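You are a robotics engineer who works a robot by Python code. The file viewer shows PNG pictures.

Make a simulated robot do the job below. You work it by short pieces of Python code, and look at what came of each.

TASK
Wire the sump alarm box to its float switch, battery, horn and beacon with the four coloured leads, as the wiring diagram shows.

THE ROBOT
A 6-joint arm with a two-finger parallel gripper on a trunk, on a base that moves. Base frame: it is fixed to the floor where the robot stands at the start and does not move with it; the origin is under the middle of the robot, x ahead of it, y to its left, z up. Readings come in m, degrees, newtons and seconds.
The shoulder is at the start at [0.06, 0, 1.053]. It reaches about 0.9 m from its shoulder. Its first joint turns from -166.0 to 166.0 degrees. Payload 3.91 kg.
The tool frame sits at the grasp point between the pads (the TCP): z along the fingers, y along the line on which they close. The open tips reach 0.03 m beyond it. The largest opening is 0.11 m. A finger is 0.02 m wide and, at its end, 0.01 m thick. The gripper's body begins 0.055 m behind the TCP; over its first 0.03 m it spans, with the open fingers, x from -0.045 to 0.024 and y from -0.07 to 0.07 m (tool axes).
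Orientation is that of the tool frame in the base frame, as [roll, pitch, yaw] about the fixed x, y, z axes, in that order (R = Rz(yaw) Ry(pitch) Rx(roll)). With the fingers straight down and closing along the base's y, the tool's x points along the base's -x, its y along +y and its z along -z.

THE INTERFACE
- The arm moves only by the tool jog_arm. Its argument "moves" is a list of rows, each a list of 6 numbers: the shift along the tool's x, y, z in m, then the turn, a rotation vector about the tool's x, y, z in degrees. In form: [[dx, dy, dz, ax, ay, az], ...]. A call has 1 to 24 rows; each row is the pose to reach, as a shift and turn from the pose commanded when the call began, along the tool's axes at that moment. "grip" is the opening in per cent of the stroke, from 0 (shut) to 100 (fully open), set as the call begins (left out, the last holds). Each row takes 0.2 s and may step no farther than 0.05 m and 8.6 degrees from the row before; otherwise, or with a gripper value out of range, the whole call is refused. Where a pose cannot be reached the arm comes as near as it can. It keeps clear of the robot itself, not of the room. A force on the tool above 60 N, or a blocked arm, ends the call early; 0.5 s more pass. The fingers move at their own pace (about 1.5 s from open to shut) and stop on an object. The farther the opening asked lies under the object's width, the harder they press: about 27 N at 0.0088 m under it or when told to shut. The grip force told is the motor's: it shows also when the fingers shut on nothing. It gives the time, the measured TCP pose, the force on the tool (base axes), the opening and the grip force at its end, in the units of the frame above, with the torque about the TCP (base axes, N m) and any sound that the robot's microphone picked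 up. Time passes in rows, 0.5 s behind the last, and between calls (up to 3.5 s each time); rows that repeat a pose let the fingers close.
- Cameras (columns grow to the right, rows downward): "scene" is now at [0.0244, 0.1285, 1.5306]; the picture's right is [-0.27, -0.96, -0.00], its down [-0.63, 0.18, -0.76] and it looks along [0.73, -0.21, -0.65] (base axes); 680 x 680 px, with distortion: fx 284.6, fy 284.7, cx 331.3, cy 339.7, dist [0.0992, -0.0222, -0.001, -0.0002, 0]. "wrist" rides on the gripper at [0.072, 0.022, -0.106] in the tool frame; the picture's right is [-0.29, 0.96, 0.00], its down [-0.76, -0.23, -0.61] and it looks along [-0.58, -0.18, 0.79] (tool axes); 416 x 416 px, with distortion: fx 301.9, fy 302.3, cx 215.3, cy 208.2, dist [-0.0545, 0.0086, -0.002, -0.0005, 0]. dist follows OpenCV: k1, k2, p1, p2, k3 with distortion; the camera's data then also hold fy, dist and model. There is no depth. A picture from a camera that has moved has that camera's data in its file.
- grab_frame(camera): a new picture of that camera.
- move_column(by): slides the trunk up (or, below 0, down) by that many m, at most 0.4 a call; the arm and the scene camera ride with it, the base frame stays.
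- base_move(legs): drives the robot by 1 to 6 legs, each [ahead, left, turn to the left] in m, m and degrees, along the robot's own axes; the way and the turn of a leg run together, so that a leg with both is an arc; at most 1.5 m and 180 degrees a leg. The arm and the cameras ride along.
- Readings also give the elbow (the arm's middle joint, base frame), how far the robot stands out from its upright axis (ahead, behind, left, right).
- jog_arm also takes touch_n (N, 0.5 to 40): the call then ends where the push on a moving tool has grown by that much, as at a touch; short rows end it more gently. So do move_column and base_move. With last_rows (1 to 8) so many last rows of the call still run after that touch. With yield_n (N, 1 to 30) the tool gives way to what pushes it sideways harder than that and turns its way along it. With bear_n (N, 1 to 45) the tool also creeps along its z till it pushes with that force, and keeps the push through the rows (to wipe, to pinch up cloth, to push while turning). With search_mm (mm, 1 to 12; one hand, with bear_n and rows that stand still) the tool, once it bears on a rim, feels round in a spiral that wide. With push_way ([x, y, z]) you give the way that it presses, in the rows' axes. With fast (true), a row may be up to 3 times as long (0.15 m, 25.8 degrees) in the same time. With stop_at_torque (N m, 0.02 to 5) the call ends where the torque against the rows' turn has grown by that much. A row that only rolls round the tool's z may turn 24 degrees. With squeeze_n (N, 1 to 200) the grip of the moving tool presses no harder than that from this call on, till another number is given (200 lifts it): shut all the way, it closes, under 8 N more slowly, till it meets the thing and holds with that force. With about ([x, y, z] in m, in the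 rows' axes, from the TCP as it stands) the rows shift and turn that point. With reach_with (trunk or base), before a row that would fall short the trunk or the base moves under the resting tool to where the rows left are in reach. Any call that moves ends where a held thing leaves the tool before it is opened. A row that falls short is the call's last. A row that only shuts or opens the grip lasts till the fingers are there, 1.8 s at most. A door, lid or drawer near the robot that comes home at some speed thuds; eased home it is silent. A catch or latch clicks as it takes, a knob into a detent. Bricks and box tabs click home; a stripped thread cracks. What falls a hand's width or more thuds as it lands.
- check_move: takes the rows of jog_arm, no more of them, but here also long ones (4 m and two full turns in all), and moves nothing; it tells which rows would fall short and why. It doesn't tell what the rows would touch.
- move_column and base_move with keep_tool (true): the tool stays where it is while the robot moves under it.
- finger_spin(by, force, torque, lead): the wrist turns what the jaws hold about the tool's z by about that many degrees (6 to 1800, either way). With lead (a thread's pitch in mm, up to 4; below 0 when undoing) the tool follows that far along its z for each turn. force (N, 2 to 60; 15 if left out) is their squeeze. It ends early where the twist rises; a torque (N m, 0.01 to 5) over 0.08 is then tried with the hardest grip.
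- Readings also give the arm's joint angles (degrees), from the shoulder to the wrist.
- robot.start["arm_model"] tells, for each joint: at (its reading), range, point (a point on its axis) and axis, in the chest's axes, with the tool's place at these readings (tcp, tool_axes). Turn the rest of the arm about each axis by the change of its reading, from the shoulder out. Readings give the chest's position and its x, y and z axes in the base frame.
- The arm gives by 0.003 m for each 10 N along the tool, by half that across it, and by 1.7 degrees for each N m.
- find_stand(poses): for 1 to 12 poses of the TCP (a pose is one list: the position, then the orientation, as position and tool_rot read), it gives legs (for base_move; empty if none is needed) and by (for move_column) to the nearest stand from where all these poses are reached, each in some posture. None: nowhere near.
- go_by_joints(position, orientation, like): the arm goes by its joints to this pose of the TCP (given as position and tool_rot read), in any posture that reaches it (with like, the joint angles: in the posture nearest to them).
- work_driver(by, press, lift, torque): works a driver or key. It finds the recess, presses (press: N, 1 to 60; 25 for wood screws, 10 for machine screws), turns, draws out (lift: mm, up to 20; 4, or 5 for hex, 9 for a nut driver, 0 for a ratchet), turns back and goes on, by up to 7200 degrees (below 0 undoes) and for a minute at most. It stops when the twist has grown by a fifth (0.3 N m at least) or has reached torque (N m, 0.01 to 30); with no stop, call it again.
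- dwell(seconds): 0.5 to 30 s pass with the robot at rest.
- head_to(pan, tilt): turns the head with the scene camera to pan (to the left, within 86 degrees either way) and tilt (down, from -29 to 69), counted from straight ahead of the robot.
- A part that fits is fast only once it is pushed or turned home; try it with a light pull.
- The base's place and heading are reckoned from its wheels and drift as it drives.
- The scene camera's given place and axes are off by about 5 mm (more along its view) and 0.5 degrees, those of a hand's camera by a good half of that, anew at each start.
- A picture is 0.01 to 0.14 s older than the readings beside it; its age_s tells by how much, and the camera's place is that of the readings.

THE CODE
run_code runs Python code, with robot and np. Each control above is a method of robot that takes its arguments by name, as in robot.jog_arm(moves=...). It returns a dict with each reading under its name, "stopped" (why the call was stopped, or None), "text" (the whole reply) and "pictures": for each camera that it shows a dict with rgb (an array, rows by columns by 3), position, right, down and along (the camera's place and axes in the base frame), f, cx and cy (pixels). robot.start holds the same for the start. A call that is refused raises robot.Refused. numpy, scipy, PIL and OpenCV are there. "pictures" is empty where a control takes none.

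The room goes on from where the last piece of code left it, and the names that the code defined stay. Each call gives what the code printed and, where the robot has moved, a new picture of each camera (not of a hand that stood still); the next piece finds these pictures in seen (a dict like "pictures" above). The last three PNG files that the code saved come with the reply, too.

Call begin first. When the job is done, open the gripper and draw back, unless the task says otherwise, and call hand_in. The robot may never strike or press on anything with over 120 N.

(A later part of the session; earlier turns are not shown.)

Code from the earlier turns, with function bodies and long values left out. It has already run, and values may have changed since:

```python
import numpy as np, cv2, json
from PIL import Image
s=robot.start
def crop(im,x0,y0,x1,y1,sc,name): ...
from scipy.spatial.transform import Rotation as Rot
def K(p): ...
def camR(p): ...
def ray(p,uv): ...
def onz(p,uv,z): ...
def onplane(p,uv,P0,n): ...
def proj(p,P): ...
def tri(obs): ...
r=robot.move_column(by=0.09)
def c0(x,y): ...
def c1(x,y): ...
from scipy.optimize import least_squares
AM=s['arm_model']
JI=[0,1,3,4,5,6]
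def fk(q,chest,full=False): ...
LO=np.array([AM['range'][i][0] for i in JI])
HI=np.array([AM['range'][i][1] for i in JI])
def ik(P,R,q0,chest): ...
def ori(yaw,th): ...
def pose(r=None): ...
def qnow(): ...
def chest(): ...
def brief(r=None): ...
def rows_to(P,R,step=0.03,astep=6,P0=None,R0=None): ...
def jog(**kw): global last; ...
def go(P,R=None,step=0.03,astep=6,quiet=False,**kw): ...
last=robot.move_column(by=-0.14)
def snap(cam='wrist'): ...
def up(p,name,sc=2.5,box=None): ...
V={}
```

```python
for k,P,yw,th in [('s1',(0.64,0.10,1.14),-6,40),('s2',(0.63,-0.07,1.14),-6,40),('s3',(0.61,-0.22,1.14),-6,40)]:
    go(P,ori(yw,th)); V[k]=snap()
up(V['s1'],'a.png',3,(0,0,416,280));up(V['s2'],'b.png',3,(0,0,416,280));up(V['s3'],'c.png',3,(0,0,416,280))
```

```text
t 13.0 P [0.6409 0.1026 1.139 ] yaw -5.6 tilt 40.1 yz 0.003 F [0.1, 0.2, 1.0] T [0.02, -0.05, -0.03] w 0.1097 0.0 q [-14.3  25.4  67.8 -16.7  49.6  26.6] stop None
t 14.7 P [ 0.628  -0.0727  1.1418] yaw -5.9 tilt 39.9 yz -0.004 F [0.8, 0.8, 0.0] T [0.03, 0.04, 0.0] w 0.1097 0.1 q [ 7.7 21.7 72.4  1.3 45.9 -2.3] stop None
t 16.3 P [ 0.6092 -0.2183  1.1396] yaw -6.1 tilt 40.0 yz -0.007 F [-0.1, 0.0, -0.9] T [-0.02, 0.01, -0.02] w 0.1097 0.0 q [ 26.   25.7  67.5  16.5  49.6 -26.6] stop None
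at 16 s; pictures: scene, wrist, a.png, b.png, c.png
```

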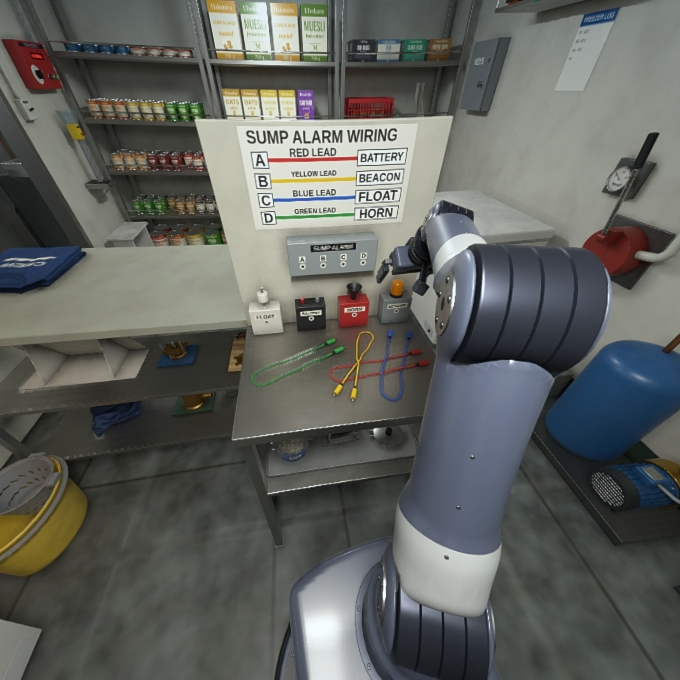

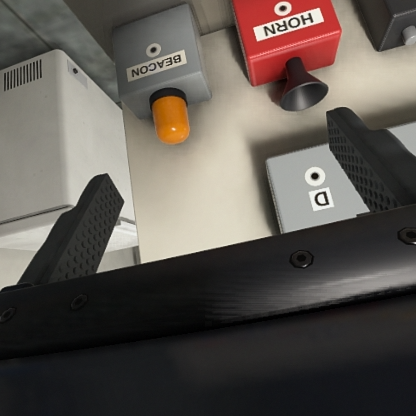

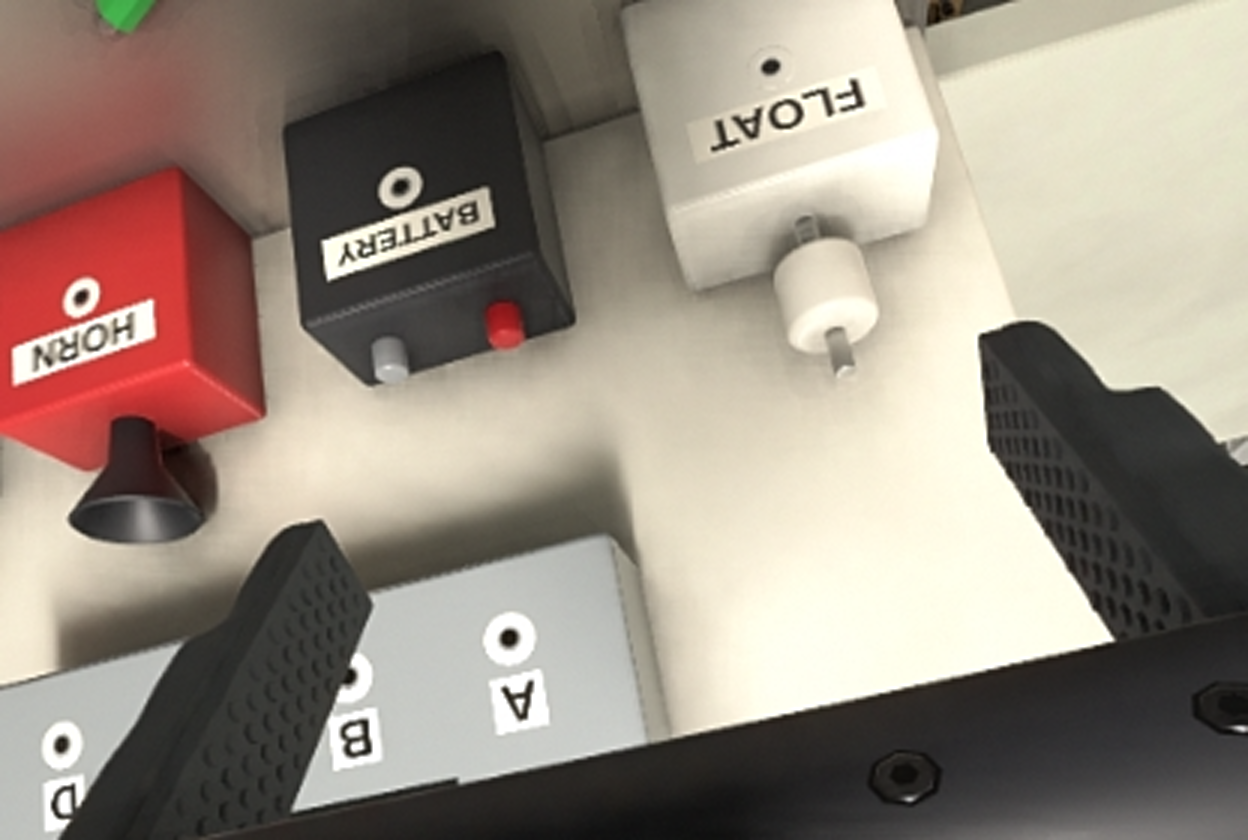

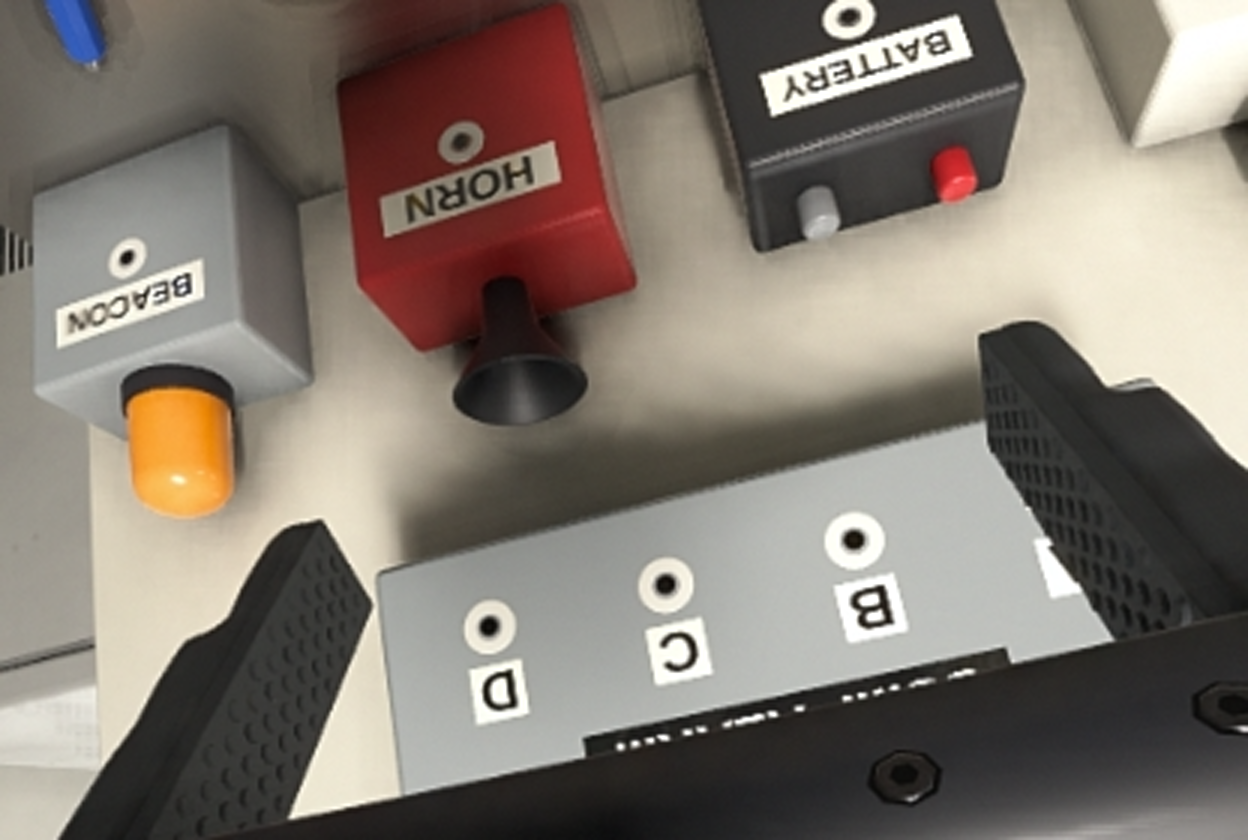

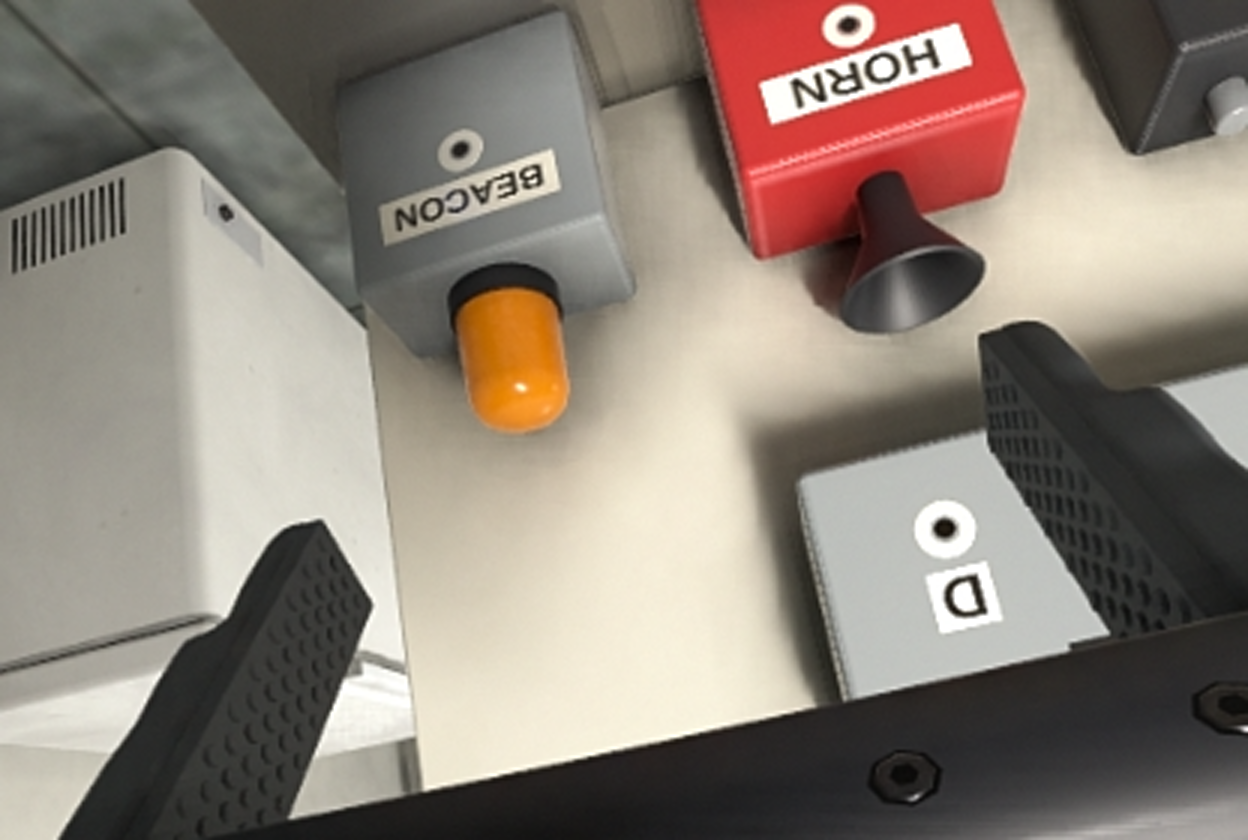

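```python
def rz(R,a): return R@Rot.from_euler('z',a,degrees=True).as_matrix()
views=[('s4',(0.63,-0.22,1.03),ori(-6,45)),('s5',(0.65,-0.12,1.03),ori(-30,45)),('s6',(0.65,-0.16,1.06),ori(25,50)),('s7',(0.67,-0.02,1.03),rz(ori(-6,45),35)),
('s8',(0.68,0.08,1.02),rz(ori(0,45),-30)),('s9',(0.68,0.10,1.01),ori(-6,35)),('s10',(0.69,0.0,1.13),ori(-6,45)),('s11',(0.68,-0.10,1.14),ori(-6,35)),('s12',(0.66,-0.12,1.14),rz(ori(10,50),40)),('s13',(0.66,-0.08,1.13),rz(ori(-25,50),-35))]
q=qnow()
for k,P,R in views:
    q,e=ik(np.array(P),R,q,chest()); print(k,q.round(),round(e,4))
for k,P,R in views:
    r=go(P,R); V[k]=snap()
    if r['stopped']: break
def sheet(keys,name,sc=1.0,cols=3,D=None):
    D=D or V
    ims=[cv2.resize(D[k]['rgb'][:300],None,fx=sc,fy=sc,interpolation=cv2.INTER_CUBIC) for k in keys]
    while len(ims)%cols: ims.append(ims[0]*0)
    Image.fromarray(np.vstack([np.hstack(ims[i:i+cols]) for i in range(0,len(ims),cols)])).save(name)
sheet([v[0] for v in views],'a.png')
```

```text
s4 [ 26.  33.  79.  30.  28. -41.] 0.0
s5 [  6.  32.  80. -35.  30.  49.] 0.0
s6 [  27.   36.   71. -128.  -50.  102.] 0.0
s7 [  1.  32.  81. -10.  23.  48.] 0.0
s8 [-10.  35.  78. -17.  24.  -8.] 0.0
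s9 [-13.  39.  69. -17.  40.  28.] 0.0
s10 [-2. 30. 66. -9. 40. 12.] 0.0
s11 [10. 33. 55.  3. 57. -5.] 0.0
s12 [18. 27. 70. 33. 42. -5.] 0.0
s13 [  2.  26.  74. -30.  37.   5.] 0.0
t 17.6 P [ 0.6308 -0.2214  1.0286] yaw -6.1 tilt 45.0 yz 0.004 F [0.5, 0.4, 0.6] T [0.0, 0.03, 0.04] w 0.1097 0.0 q [ 25.8  32.9  78.9  30.6  28.4 -41.6] stop None
t 19.0 P [ 0.6525 -0.116   1.0311] yaw -30.2 tilt 44.8 yz 0.001 F [0.8, -0.6, -0.5] T [-0.01, -0.01, 0.03] w 0.1097 0.0 q [  5.4  31.8  79.9 -34.9  30.9  49.1] stop None
t 21.9 P [ 0.6471 -0.1611  1.0601] yaw 24.9 tilt 50.2 yz -0.002 F [0.0, 0.4, -0.1] T [-0.03, -0.01, -0.04] w 0.1097 0.2 q [ 27.1  35.6  71.4  51.8  50.2 -78.6] stop None
t 24.6 P [ 0.6702 -0.0198  1.0302] yaw -32.2 tilt 39.2 yz 0.409 F [-0.4, -0.3, 0.5] T [0.0, -0.04, 0.01] w 0.1097 0.0 q [ 0.7 31.7 80.5 -8.9 23.2 47. ] stop None
t 28.0 P [0.6798 0.079  1.0181] yaw 22.2 tilt 41.0 yz -0.359 F [-0.2, 0.4, -0.3] T [-0.02, 0.01, 0.02] w 0.1097 0.2 q [ -9.5  34.6  78.1 -17.5  23.4  -7.3] stop None
t 29.9 P [0.6812 0.1018 1.012 ] yaw -5.8 tilt 34.7 yz 0.001 F [-0.6, 0.4, 0.3] T [-0.02, -0.01, 0.0] w 0.1097 0.1 q [-12.5  38.6  68.5 -15.8  40.6  27.3] stop None
t 31.7 P [ 0.6891 -0.0013  1.1313] yaw -6.1 tilt 45.1 yz -0.000 F [0.5, -0.2, 1.2] T [0.01, -0.01, 0.0] w 0.1097 0.0 q [-1.6 29.3 65.9 -8.3 40.3 11.7] stop None
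t 33.0 P [ 0.6797 -0.0987  1.1384] yaw -5.9 tilt 34.9 yz -0.001 F [0.5, -0.8, 0.7] T [-0.01, 0.01, 0.01] w 0.1097 0.1 q [10.  32.9 55.3  2.9 56.9 -5. ] stop None
t 35.1 P [ 0.661  -0.122   1.1398] yaw -18.5 tilt 42.3 yz 0.495 F [0.1, -1.2, 0.7] T [0.03, 0.01, -0.01] w 0.1097 0.1 q [18.5 27.1 69.7 33.3 41.8 -5. ] stop None
t 37.5 P [ 0.6589 -0.0793  1.1291] yaw -0.7 tilt 44.3 yz -0.443 F [-0.5, -0.6, 0.2] T [-0.01, 0.0, -0.04] w 0.1097 0.0 q [  1.7  25.5  73.9 -30.3  36.8   5.3] stop None
at 38 s; pictures: scene, wrist, a.png
```

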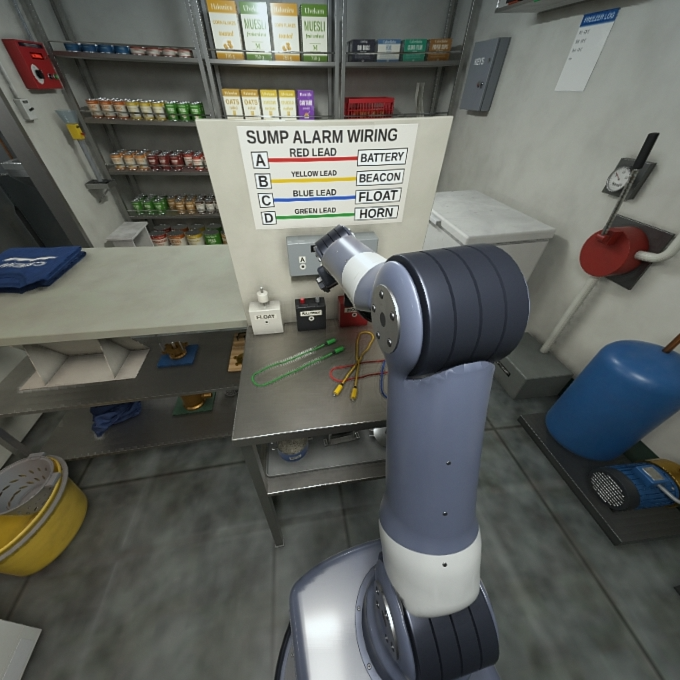

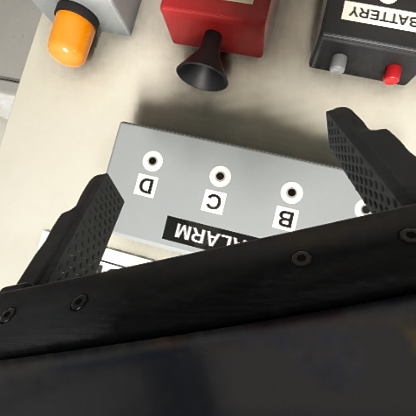

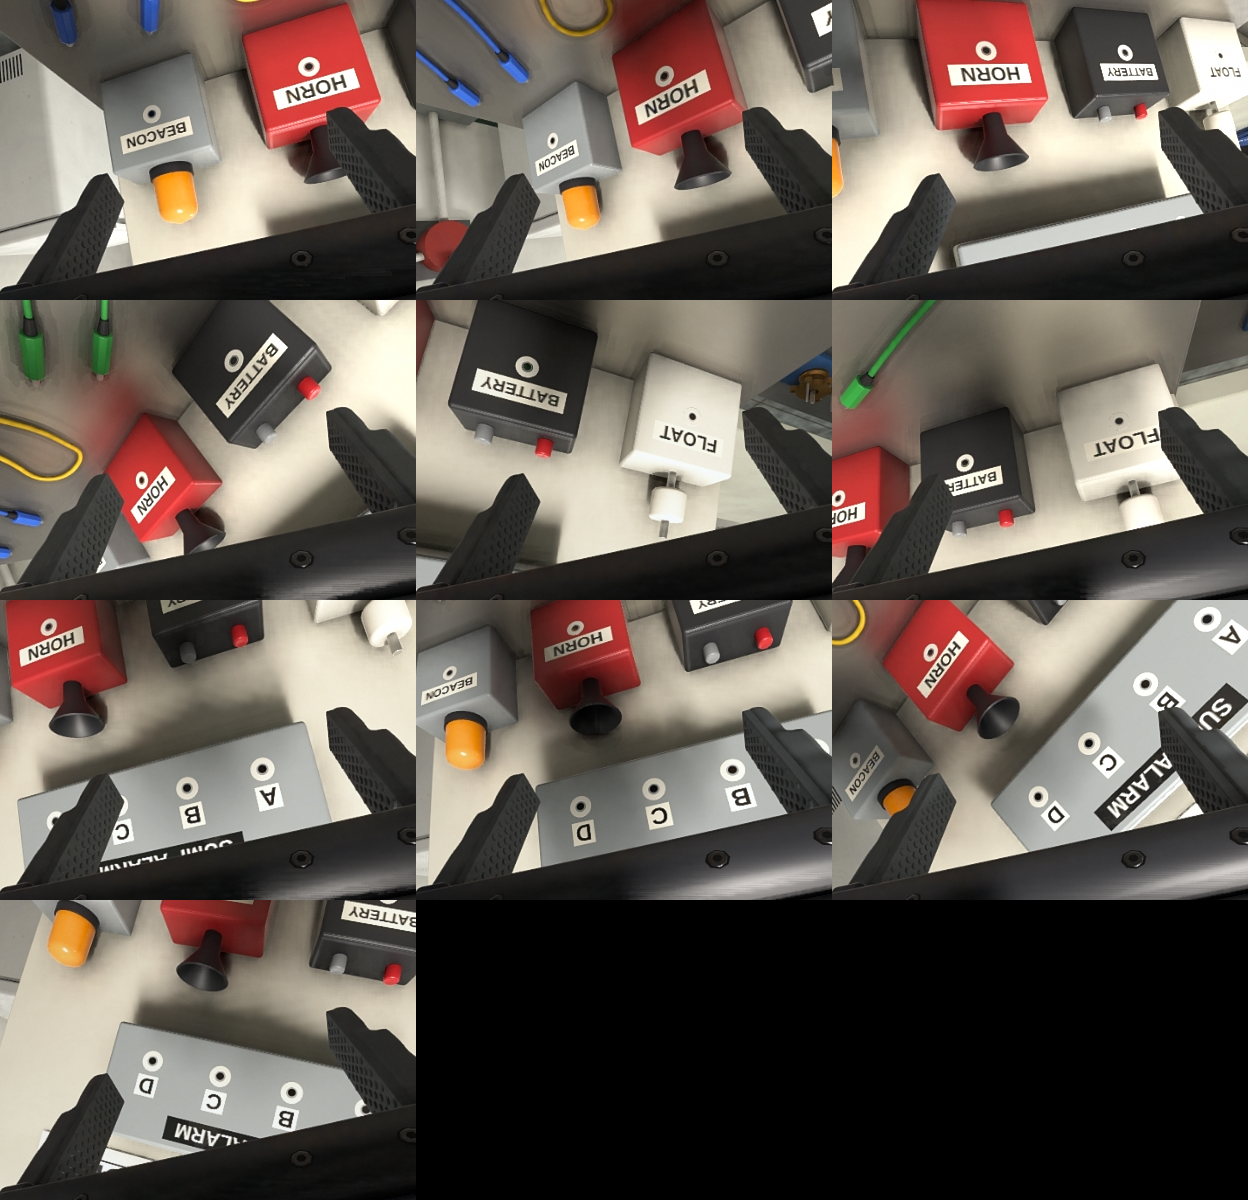

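```python
def hole(p,uv,rad=4):
    g=p['rgb'].astype(float).mean(2); u,v=uv
    gb=cv2.GaussianBlur(g,(0,0),1.2)
    x0,y0=int(round(u)),int(round(v)); w=gb[y0-2:y0+3,x0-2:x0+3]; j=np.unravel_index(w.argmin(),w.shape); u,v=x0-2+j[1],y0-2+j[0]
    yy,xx=np.mgrid[0:416,0:416]
    for it in range(4):
        m=(xx-u)**2+(yy-v)**2<=rad**2
        lo=g[m].min(); hi=np.percentile(g[m],90)
        wt=np.clip(lo+0.55*(hi-lo)-g,0,None)*m
        u,v=(wt*xx).sum()/wt.sum(),(wt*yy).sum()/wt.sum()
    return np.array([u,v])
def t3(x,y): return ((x+.5)/3-.5,(y+.5)/3-.5)
raw={'s1':{'float':t3(770,66),'batt':t3(400,187),'horn':t3(81,297),'A':t3(509,638),'D':t3(61,744)},
's2':{'batt':t3(848,16),'horn':t3(461,142),'beac':t3(127,257),'B':t3(854,540),'C':t3(665,585),'D':t3(489,626)},
's3':{'horn':t3(848,25),'beac':t3(460,149),'D':t3(944,528)},
's4':{'beac':(152,114),'horn':(309,67)},'s5':{'beac':(553-416,140),'horn':(665-416,76)},
's6':{'horn':(986-832,50),'batt':(1124-832,52),'float':(1220-832,55)},
's7':{'batt':(234,61),'horn':(142,180)},'s8':{'batt':(527-416,66),'float':(692-416,116)},
's9':{'batt':(965-832,163),'float':(1119-832,120)},
's10':{'horn':(48,27),'A':(262,169),'B':(187,188)},
's11':{'horn':(575-416,28),'beac':(449-416,73),'B':(732-416,170),'C':(653-416,189),'D':(580-416,206)},
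's12':{'horn':(931-832,52),'A':(1207-832,19),'B':(1145-832,84),'C':(1089-832,143),'D':(1038-832,196)},
's13':{'D':(152,161),'C':(220,176),'B':(291,192)}}
OBS=[(k,n,hole(V[k],uv)) for k,d in raw.items() for n,uv in d.items()]
print(max(np.linalg.norm(uv-np.array(raw[k][n])) for k,n,uv in OBS))
names=['A','B','C','D','float','batt','horn','beac']
X0={n:tri([(V[k],uv) for k,m,uv in OBS if m==n])[0] for n in names}
for n in names: print(n,X0[n],np.round(tri([(V[k],uv) for k,m,uv in OBS if m==n])[1],4))
def adj(p,dl,e=None):
    q=dict(p); R=camR(p); pos=np.array(p['position'])+R@dl[:3]; R=R@Rot.from_rotvec(dl[3:]).as_matrix()
    if e is not None:
        pos=pos+e[:3]; R=Rot.from_rotvec(e[3:]).as_matrix()@R
    q['position']=pos;q['right'],q['down'],q['along']=R.T; return q
def BA(OBS,names,X0,sp=0.0007,sr=0.12):
    ks=sorted(set(o[0] for o in OBS)); nn=len(names)
    def f(x):
        dl=x[:6];X=x[6:6+3*nn].reshape(-1,3);E=x[6+3*nn:].reshape(-1,6)
        C={k:adj(V[k],dl,E[i]) for i,k in enumerate(ks)}
        res=[(proj(C[k],X[names.index(n)])-uv)/0.3 for k,n,uv in OBS]
        return np.r_[np.concatenate(res),dl[:3]/0.003,dl[3:]/np.radians(0.3),(E[:,:3]/sp).ravel(),(E[:,3:]/np.radians(sr)).ravel()]
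    o=least_squares(f,np.r_[np.zeros(6),np.concatenate([X0[n] for n in names]),np.zeros(6*len(ks))],x_scale=0.001)
    cov=np.linalg.inv(o.jac.T@o.jac); sd=np.sqrt(np.diag(cov))
    x=o.x;print('dl',x[:3],np.degrees(x[3:6]),'sd',sd[:3],np.degrees(sd[3:6]),'rms px',np.sqrt(np.mean(o.fun[:2*len(OBS)]**2))*.3)
    E=x[6+3*nn:].reshape(-1,6);print('E rms',E[:,:3].std(0),np.degrees(E[:,3:].std(0)))
    X={n:x[6+3*i:9+3*i] for i,n in enumerate(names)}
    for i,n in enumerate(names): print(n,X[n],sd[6+3*i:9+3*i])
    return x[:6],X
DL,SK=BA(OBS,names,X0)
```

```text
1.3067603553495726
A [0.7886 0.0111 1.0993] [0.0003 0.0009 0.0006]
B [ 0.781  -0.0489  1.0995] [0.0006 0.001  0.0008 0.0009 0.0007]
C [ 0.77   -0.1076  1.1007] [0.0005 0.0008 0.0009 0.0003]
D [ 0.7687 -0.1688  1.0989] [0.0004 0.0006 0.0002 0.0009 0.0014 0.0005]
float [0.8056 0.1418 0.9103] [0.0007 0.0006 0.0017 0.0012]
batt [ 0.7881 -0.0052  0.9103] [0.0005 0.0006 0.0006 0.0013 0.0008 0.0016]
horn [ 0.7699 -0.152   0.9105] [0.0007 0.0009 0.001  0.0018 0.0013 0.0007 0.0011 0.001  0.0009 0.0009]
beac [ 0.7513 -0.2991  0.9109] [0.0005 0.0013 0.0019 0.0014 0.0007]
dl [0.0012 0.0013 0.0006] [-0.0229 -0.1042 -0.1232] sd [0.001  0.0012 0.0012] [0.1557 0.1452 0.1244] rms px 0.07343073418259324
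E rms [0.0004 0.0003 0.0004] [0.0406 0.0614 0.0519]
A [0.7903 0.011  1.1003] [0.0013 0.0009 0.0012]
B [ 0.7831 -0.0487  1.1004] [0.0014 0.0009 0.0011]
C [ 0.776  -0.1083  1.1003] [0.002  0.0009 0.0012]
D [ 0.7687 -0.1681  1.1004] [0.0013 0.0009 0.0011]
float [0.8068 0.1419 0.9115] [0.0015 0.0009 0.0015]
batt [ 0.7887 -0.0051  0.9117] [0.0012 0.0008 0.0012]
horn [ 0.7706 -0.1523  0.912 ] [0.0011 0.0008 0.0012]
beac [ 0.7522 -0.2993  0.9124] [0.0015 0.001  0.0014]
at 38 s; pictures: none, as the robot has not moved
```

```python
def A_(p): return adj(p,DL)
def t25(x,y): return ((x+.5)/2.5-.5,(y+.5)/2.5-.5)
PL={'r2':[('t1',t25(461,405)),('t2',t3(418,244)),('t3',t3(96,393))],'r1':[('t1',t25(500,484)),('t2',t3(484,376)),('t3',t3(180,501))],
'g2':[('t2',t3(1155,320)),('t3',t3(783,453)),('t4',t3(406,556))],'g1':[('t3',t3(851,535)),('t4',t3(488,624))],
'b1':[('t2',t3(687,565)),('t3',t3(401,661))],'y2':[('t1',t25(974,64)),('t4',t3(137,106))]}
for n,o in PL.items(): print(n,tri([(A_(V[k]),uv) for k,uv in o]))
go((0.52,-0.22,1.12),ori(-90,35),grip=30)
p=snap('scene'); u=proj(p,pose()[0]).astype(int); print(u)
up(p,'a.png',6,(u[0]-90,u[1]-110,u[0]+70,u[1]+50))
```

```text
r2 (array([ 0.5365, -0.2919,  0.8714]), [0.0004985999688520602, 0.0004228847223177808, 0.0003797199472915935])
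r1 (array([ 0.5864, -0.2946,  0.8694]), [0.0007770096827682833, 0.0003243969870852594, 0.0005298139073385983])
g2 (array([ 0.6599, -0.0644,  0.8706]), [0.0011144712521327517, 0.0005772771333197897, 0.0008433250016726442])
g1 (array([ 0.7064, -0.0505,  0.8697]), [0.00016739481941667873, 0.00016739481941668334])
b1 (array([ 0.6923, -0.2563,  0.8702]), [0.00037202252207893587, 0.0003720225220789169])
y2 (array([ 0.4824, -0.0534,  0.8697]), [0.000824493692242951, 0.0008244936922429941])
t 41.2 P [ 0.5198 -0.2201  1.1205] yaw -89.9 tilt 35.1 yz -0.003 F [0.2, -0.1, -0.2] T [0.01, 0.03, 0.01] w 0.0326 0.0 q [ 12.6  26.8  67.2 -34.7  79.6  81.8] stop None
[417 297]
at 41 s; pictures: scene, wrist, a.png
```

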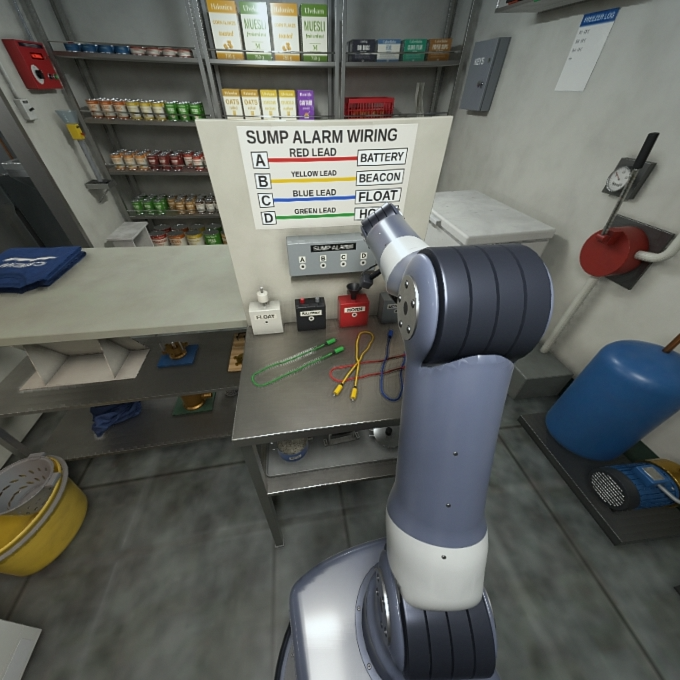

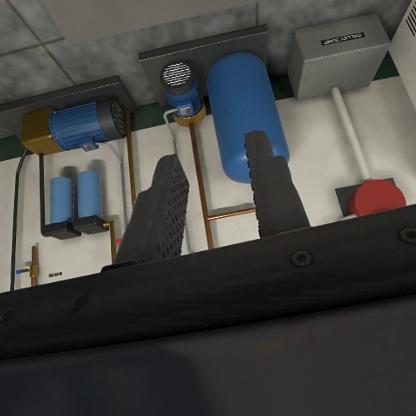

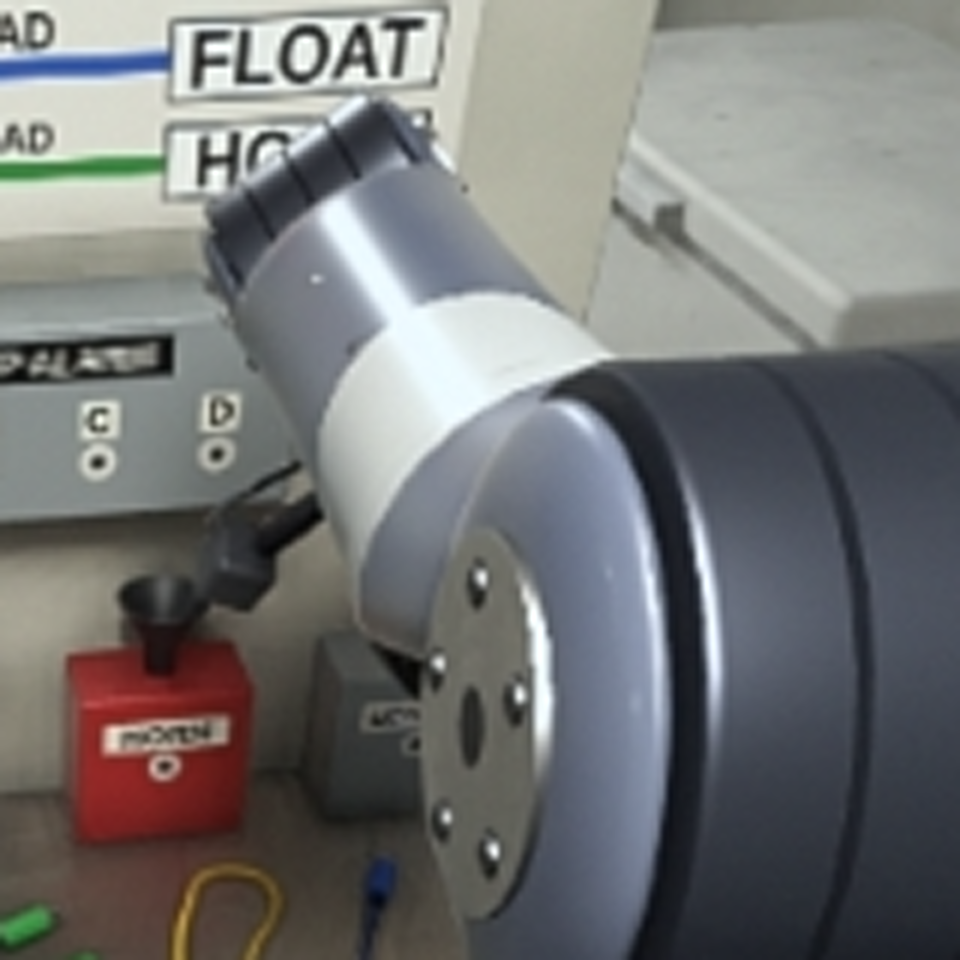

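```python
w0=s['pictures']['wrist']; P_,R_=pose(s)
def tocam_tool(p,P_,R_):
    q=dict(p); q['position']=R_.T@(np.array(p['position'])-P_); q['right'],q['down'],q['along']=(R_.T@camR(p)).T; return q
w1=seen['wrist']
CT0=tocam_tool(w1,*pose()); print(CT0['position'],camR(CT0).T); print(tocam_tool(w0,P_,R_)['position'])
CT=adj(CT0,DL); print('cal',CT['position'])
ey=np.array([0,1.,0])
for uv,y in [(t3(320,521),-.055),(t3(372,603),-.055),(t3(979,337),.055),(t3(987,445),.055)]: print(onplane(CT,uv,(0,y,0),ey))
def ortho(ps,z,xr,yr,res=0.0005,name=None,grid=0.05,masks=True):
    xs=np.arange(xr[1],xr[0],-res); ys=np.arange(yr[1],yr[0],-res)
    G=np.stack(np.meshgrid(xs,ys,indexing='ij'),-1).reshape(-1,2); G=np.c_[G,np.full(len(G),z)]
    out=np.zeros((len(xs),len(ys),3),np.uint8); best=np.full((len(xs),len(ys)),1e9)
    for p in ps:
        Q=(G-p['position'])@camR(p); x=Q[:,0]/Q[:,2];y=Q[:,1]/Q[:,2];r2=x*x+y*y;k1,k2,p1,p2,_=p['dist'];c=1+k1*r2+k2*r2*r2
        u=(p['f']*(x*c+2*p1*x*y+p2*(r2+2*x*x))+p['cx']).reshape(best.shape).astype('f4');v=(p['fy']*(y*c+p1*(r2+2*y*y)+2*p2*x*y)+p['cy']).reshape(best.shape).astype('f4')
        im=cv2.remap(p['rgb'],u,v,cv2.INTER_CUBIC); H=p['rgb'].shape[0]
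        ok=(u>0)&(u<H-1)&(v>0)&(v<H-1)&((Q[:,2]>0)&(r2<3)).reshape(best.shape)
        if H==416 and masks:
            ok&=v<285-u*0.21
            ok&=~((u<128)&(v>168))&~((u>322)&(v>102))
        d=np.linalg.norm(Q,axis=1).reshape(best.shape); m=ok&(d<best); out[m]=im[m];best[m]=d[m]
    for x in np.arange(np.ceil(xr[0]/grid)*grid,xr[1],grid):
        i=int(round((xr[1]-x)/res)); out[min(i,len(xs)-1),::4]=255; cv2.putText(out,'%.2f'%x,(2,i-2),0,.45,(0,255,255),1)
    for y in np.arange(np.ceil(yr[0]/grid)*grid,yr[1],grid):
        j=int(round((yr[1]-y)/res)); out[::4,min(j,len(ys)-1)]=255; cv2.putText(out,'%.2f'%y,(j+2,12),0,.45,(0,255,255),1)
    if name: Image.fromarray(out).save(name)
    return out
ortho([A_(V[k]) for k in('t1','t2','t3','t4')],0.868,(0.34,0.84),(-0.40,0.27),name='a.png');
```

```text
[ 0.0722  0.0215 -0.1071] [[-0.2907  0.9568  0.001 ]
 [-0.7599 -0.2303 -0.6079]
 [-0.5814 -0.1775  0.794 ]]
[ 0.0716  0.0235 -0.1076]
cal [ 0.0705  0.0223 -0.1074]
[ 0.0106 -0.055   0.0258]
[-0.0082 -0.055   0.0268]
[0.0122 0.055  0.0225]
[-0.0063  0.055   0.0233]
at 41 s; pictures: a.png
```

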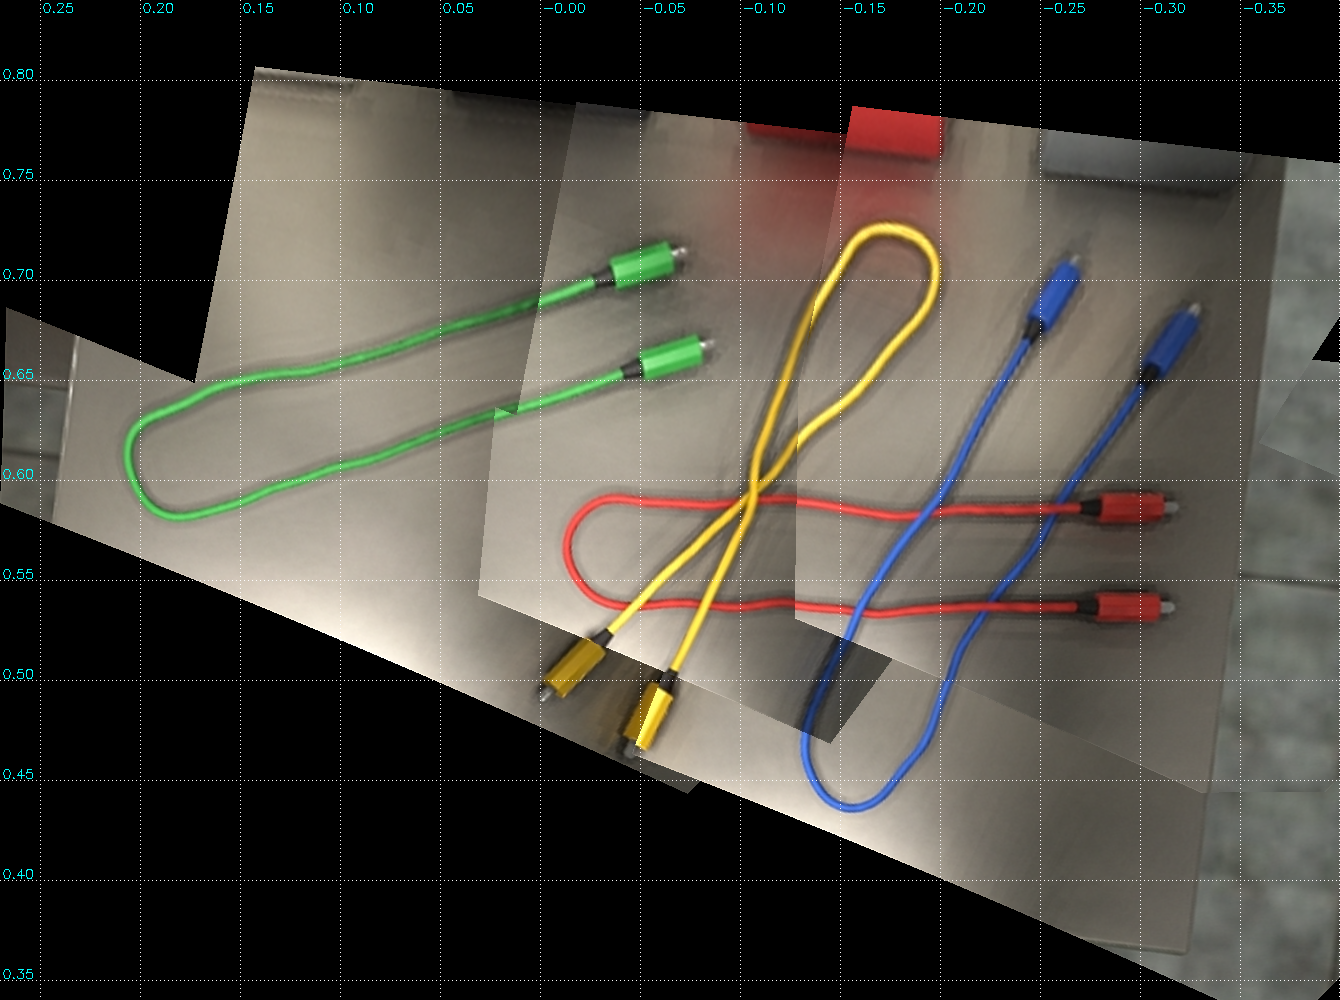

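```python
CMD=list(pose()); LOG=[]
def jog(**kw):
    global last
    kw['moves']=[[float(v) for v in m] for m in kw['moves']]
    last=robot.jog_arm(**kw)
    Pm,Rm=pose()
    if last['stopped'] or kw.get('bear_n') or kw.get('yield_n'):
        CMD[0],CMD[1]=Pm,Rm
    else:
        m=np.array(kw['moves'][-1]); CMD[0]=CMD[0]+CMD[1]@m[:3]; CMD[1]=CMD[1]@Rot.from_rotvec(m[3:],degrees=True).as_matrix()
        w=last['pictures'].get('wrist')
        LOG.append((CMD[0].copy(),CMD[1].copy(),Pm,Rm,fk(qnow(),chest()),None if w is None else (np.array(w['position']),camR(w))))
    return last
def go(P,R=None,step=0.03,astep=6,quiet=False,hold=0,**kw):
    if R is None: R=CMD[1]
    for it in range(20):
        rows=rows_to(P,R,step,astep,CMD[0],CMD[1]); rows=rows+[rows[-1]]*hold
        r=jog(moves=rows[:24],**kw)
        if r['stopped'] or len(rows)-hold<=24: break
    if not quiet or r['stopped']: brief()
    return r
TH=35
go((0.56,-0.05,1.05),ori(-40,TH),grip=15)
go((0.55,0.08,0.96),ori(-7,TH))
go((0.55,0.08,0.905),ori(-7,TH))
r=go((0.55,0.08,0.880),ori(-7,TH),step=0.0012,touch_n=3); print(r['text'])
Vt=snap()
r=robot.dwell(seconds=1); print(r['text'])
```

```text
t 44.0 P [ 0.5617 -0.0505  1.0497] yaw -40.2 tilt 34.8 yz 0.007 F [-0.1, 1.1, -0.2] T [-0.03, 0.0, 0.01] w 0.0167 0.0 q [ -3.3  21.1  87.6 -31.1  48.8  59.8] stop None
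t 45.6 P [0.5515 0.08   0.962 ] yaw -7.2 tilt 35.0 yz 0.001 F [-1.1, 1.2, 0.8] T [-0.02, -0.01, 0.0] w 0.0167 0.1 q [-14.1  25.1  99.8 -29.8  24.7  45.2] stop None
t 46.5 P [0.5506 0.0814 0.9061] yaw -7.3 tilt 35.0 yz 0.003 F [-0.2, 0.5, -0.8] T [-0.01, -0.01, 0.01] w 0.0167 0.1 q [-14.3  31.7 102.6 -44.7  17.2  61.2] stop None
t 50.1 P [0.5523 0.0801 0.8901] yaw -7.3 tilt 35.3 yz 0.003 F [0.2, -0.2, 0.3] T [0.01, 0.02, 0.03] w 0.0165 0.1 q [-14.2  33.8 102.9 -50.9  15.5  67.7] stop stopped in row 16: the force on the tool changed by as much as was asked; the commanded pose now lies on the row's line, as far along as the tool got
time: 50.1
position: [0.5523, 0.0801, 0.8901]
tool_rot: [179.8, 35.3, 172.6]
force: [0.2, -0.2, 0.3]
wrist_torque: [0.01, 0.02, 0.03]
grip_width: 0.0165
grip_force: 0.1
joint angles: [-14.2, 33.8, 0.0, 102.9, -50.9, 15.5, 67.7]
elbow: [0.2303, 0.0426, 1.3264]
joints allow a turn about the tool's z of: [100.0, -240.0]
trunk travel left (down, up): [-0.445, 0.145]
robot x, y, heading: [-0.0009, 0.0008, -0.1]
stands out: [0.579, 0.296, 0.296, 0.296]
chest position: [0.0017, 0.0003, 1.0051]
chest axes: [[1.0, 0.0, -0.0007], [0.0, 1.0, -0.0007], [0.0007, 0.0007, 1.0]]
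head pan, tilt: [-15.9, 40.6]
stopped in row 16: the force on the tool changed by as much as was asked; the commanded pose now lies on the row's line, as far along as the tool got
time: 51.1
position: [0.5522, 0.0802, 0.8901]
tool_rot: [179.8, 35.3, 172.6]
force: [0.7, 0.6, 0.7]
mean force: [0.51, -0.15, 0.75]
wrist_torque: [-0.01, -0.02, 0.04]
grip_width: 0.0167
grip_force: 0.1
joint angles: [-14.2, 33.8, 0.0, 102.9, -51.0, 15.5, 67.7]
elbow: [0.2303, 0.0426, 1.3264]
trunk travel left (down, up): [-0.445, 0.145]
robot x, y, heading: [-0.0009, 0.0008, -0.1]
stands out: [0.579, 0.296, 0.296, 0.296]
chest position: [0.0017, 0.0003, 1.0052]
chest axes: [[1.0, 0.0, -0.0007], [0.0, 1.0, -0.0007], [0.0007, 0.0007, 1.0]]
head pan, tilt: [-15.9, 40.6]
at 51 s; pictures: scene, wrist
```

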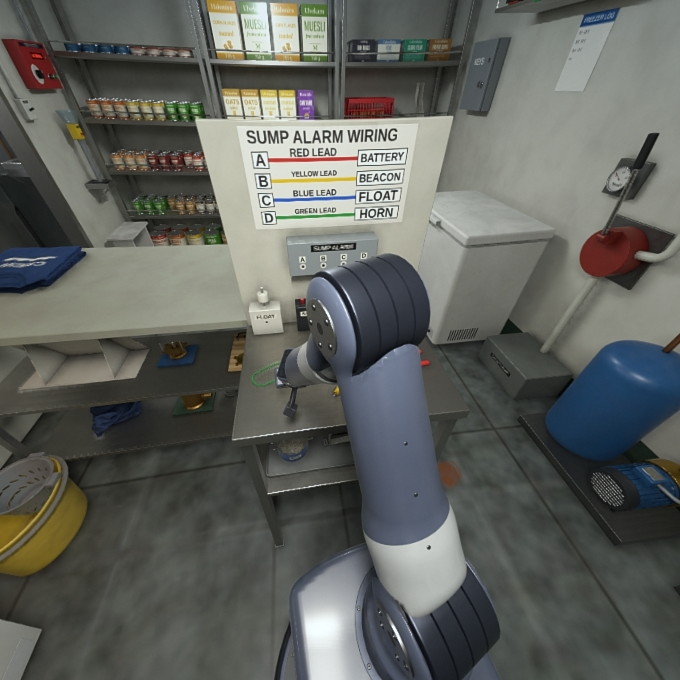

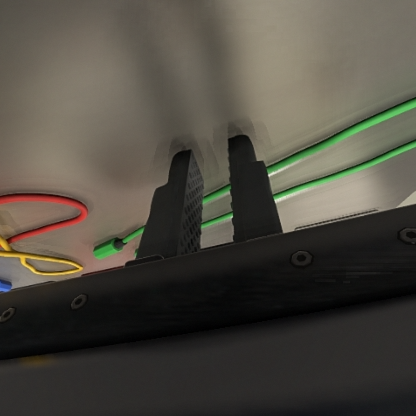

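```python
CMD[0]=np.array([0.55,0.08,0.8895]);CMD[1]=ori(-7,TH)
go((0.55,0.08,0.96),ori(-7,TH),grip=32)
def dirv(yaw): return np.array([np.cos(np.radians(yaw)),np.sin(np.radians(yaw)),0])
def latv(yaw): return dirv(yaw+90)
ez=np.array([0,0,1.])
c=np.array([0.6615,-0.0655,0.870]); yw=-75
go(c+ez*0.10-dirv(yw)*0.012,ori(yw,TH)); V['g2a']=snap()
go(c+ez*0.055-dirv(yw)*0.012,ori(yw,TH)); V['g2b']=snap()
up(V['g2a'],'a.png',5,(110,0,330,220));up(V['g2b'],'b.png',5,(110,20,330,240))
for l in LOG: print((l[2]-l[0])*1e3,(l[4][0]-l[0])*1e3,None if l[5] is None else (l[1].T@(l[5][0]-l[0]))*1e3)
```

```text
t 52.1 P [0.5521 0.0801 0.9594] yaw -7.2 tilt 35.2 yz 0.003 F [0.4, -1.1, -1.0] T [-0.02, -0.01, 0.01] w 0.0349 0.0 q [-14.   25.3 100.  -29.9  24.4  45.4] stop None
t 55.0 P [ 0.6601 -0.0525  0.9729] yaw -75.1 tilt 34.6 yz 0.001 F [0.1, 0.5, 0.0] T [0.03, -0.02, 0.01] w 0.0349 0.0 q [ -6.   49.6  56.7 -36.3  71.6  92.4] stop None
t 55.8 P [ 0.66   -0.0528  0.9263] yaw -75.0 tilt 34.8 yz 0.001 F [-0.1, 0.4, 0.1] T [-0.03, 0.0, -0.01] w 0.0349 0.1 q [ -5.9  52.7  59.3 -37.8  66.9  96. ] stop None
[ 1.7 -0.5 -0.3] [ 2.411  -0.5004  1.306 ] None
[1.5 0.  2. ] [2.7923 0.1142 3.4738] None
[0.6 1.4 1.1] [2.0214 1.6331 2.1912] None
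[ 2.1  0.1 -0.6] [ 2.1606 -0.6433  0.8569] None
[1.7058 1.4089 2.9   ] [2.2586 1.5086 2.5997] None
[1.6058 1.1089 1.3   ] [ 2.7085 -0.0082  3.0467] None
at 56 s; pictures: scene, wrist, a.png, b.png
```

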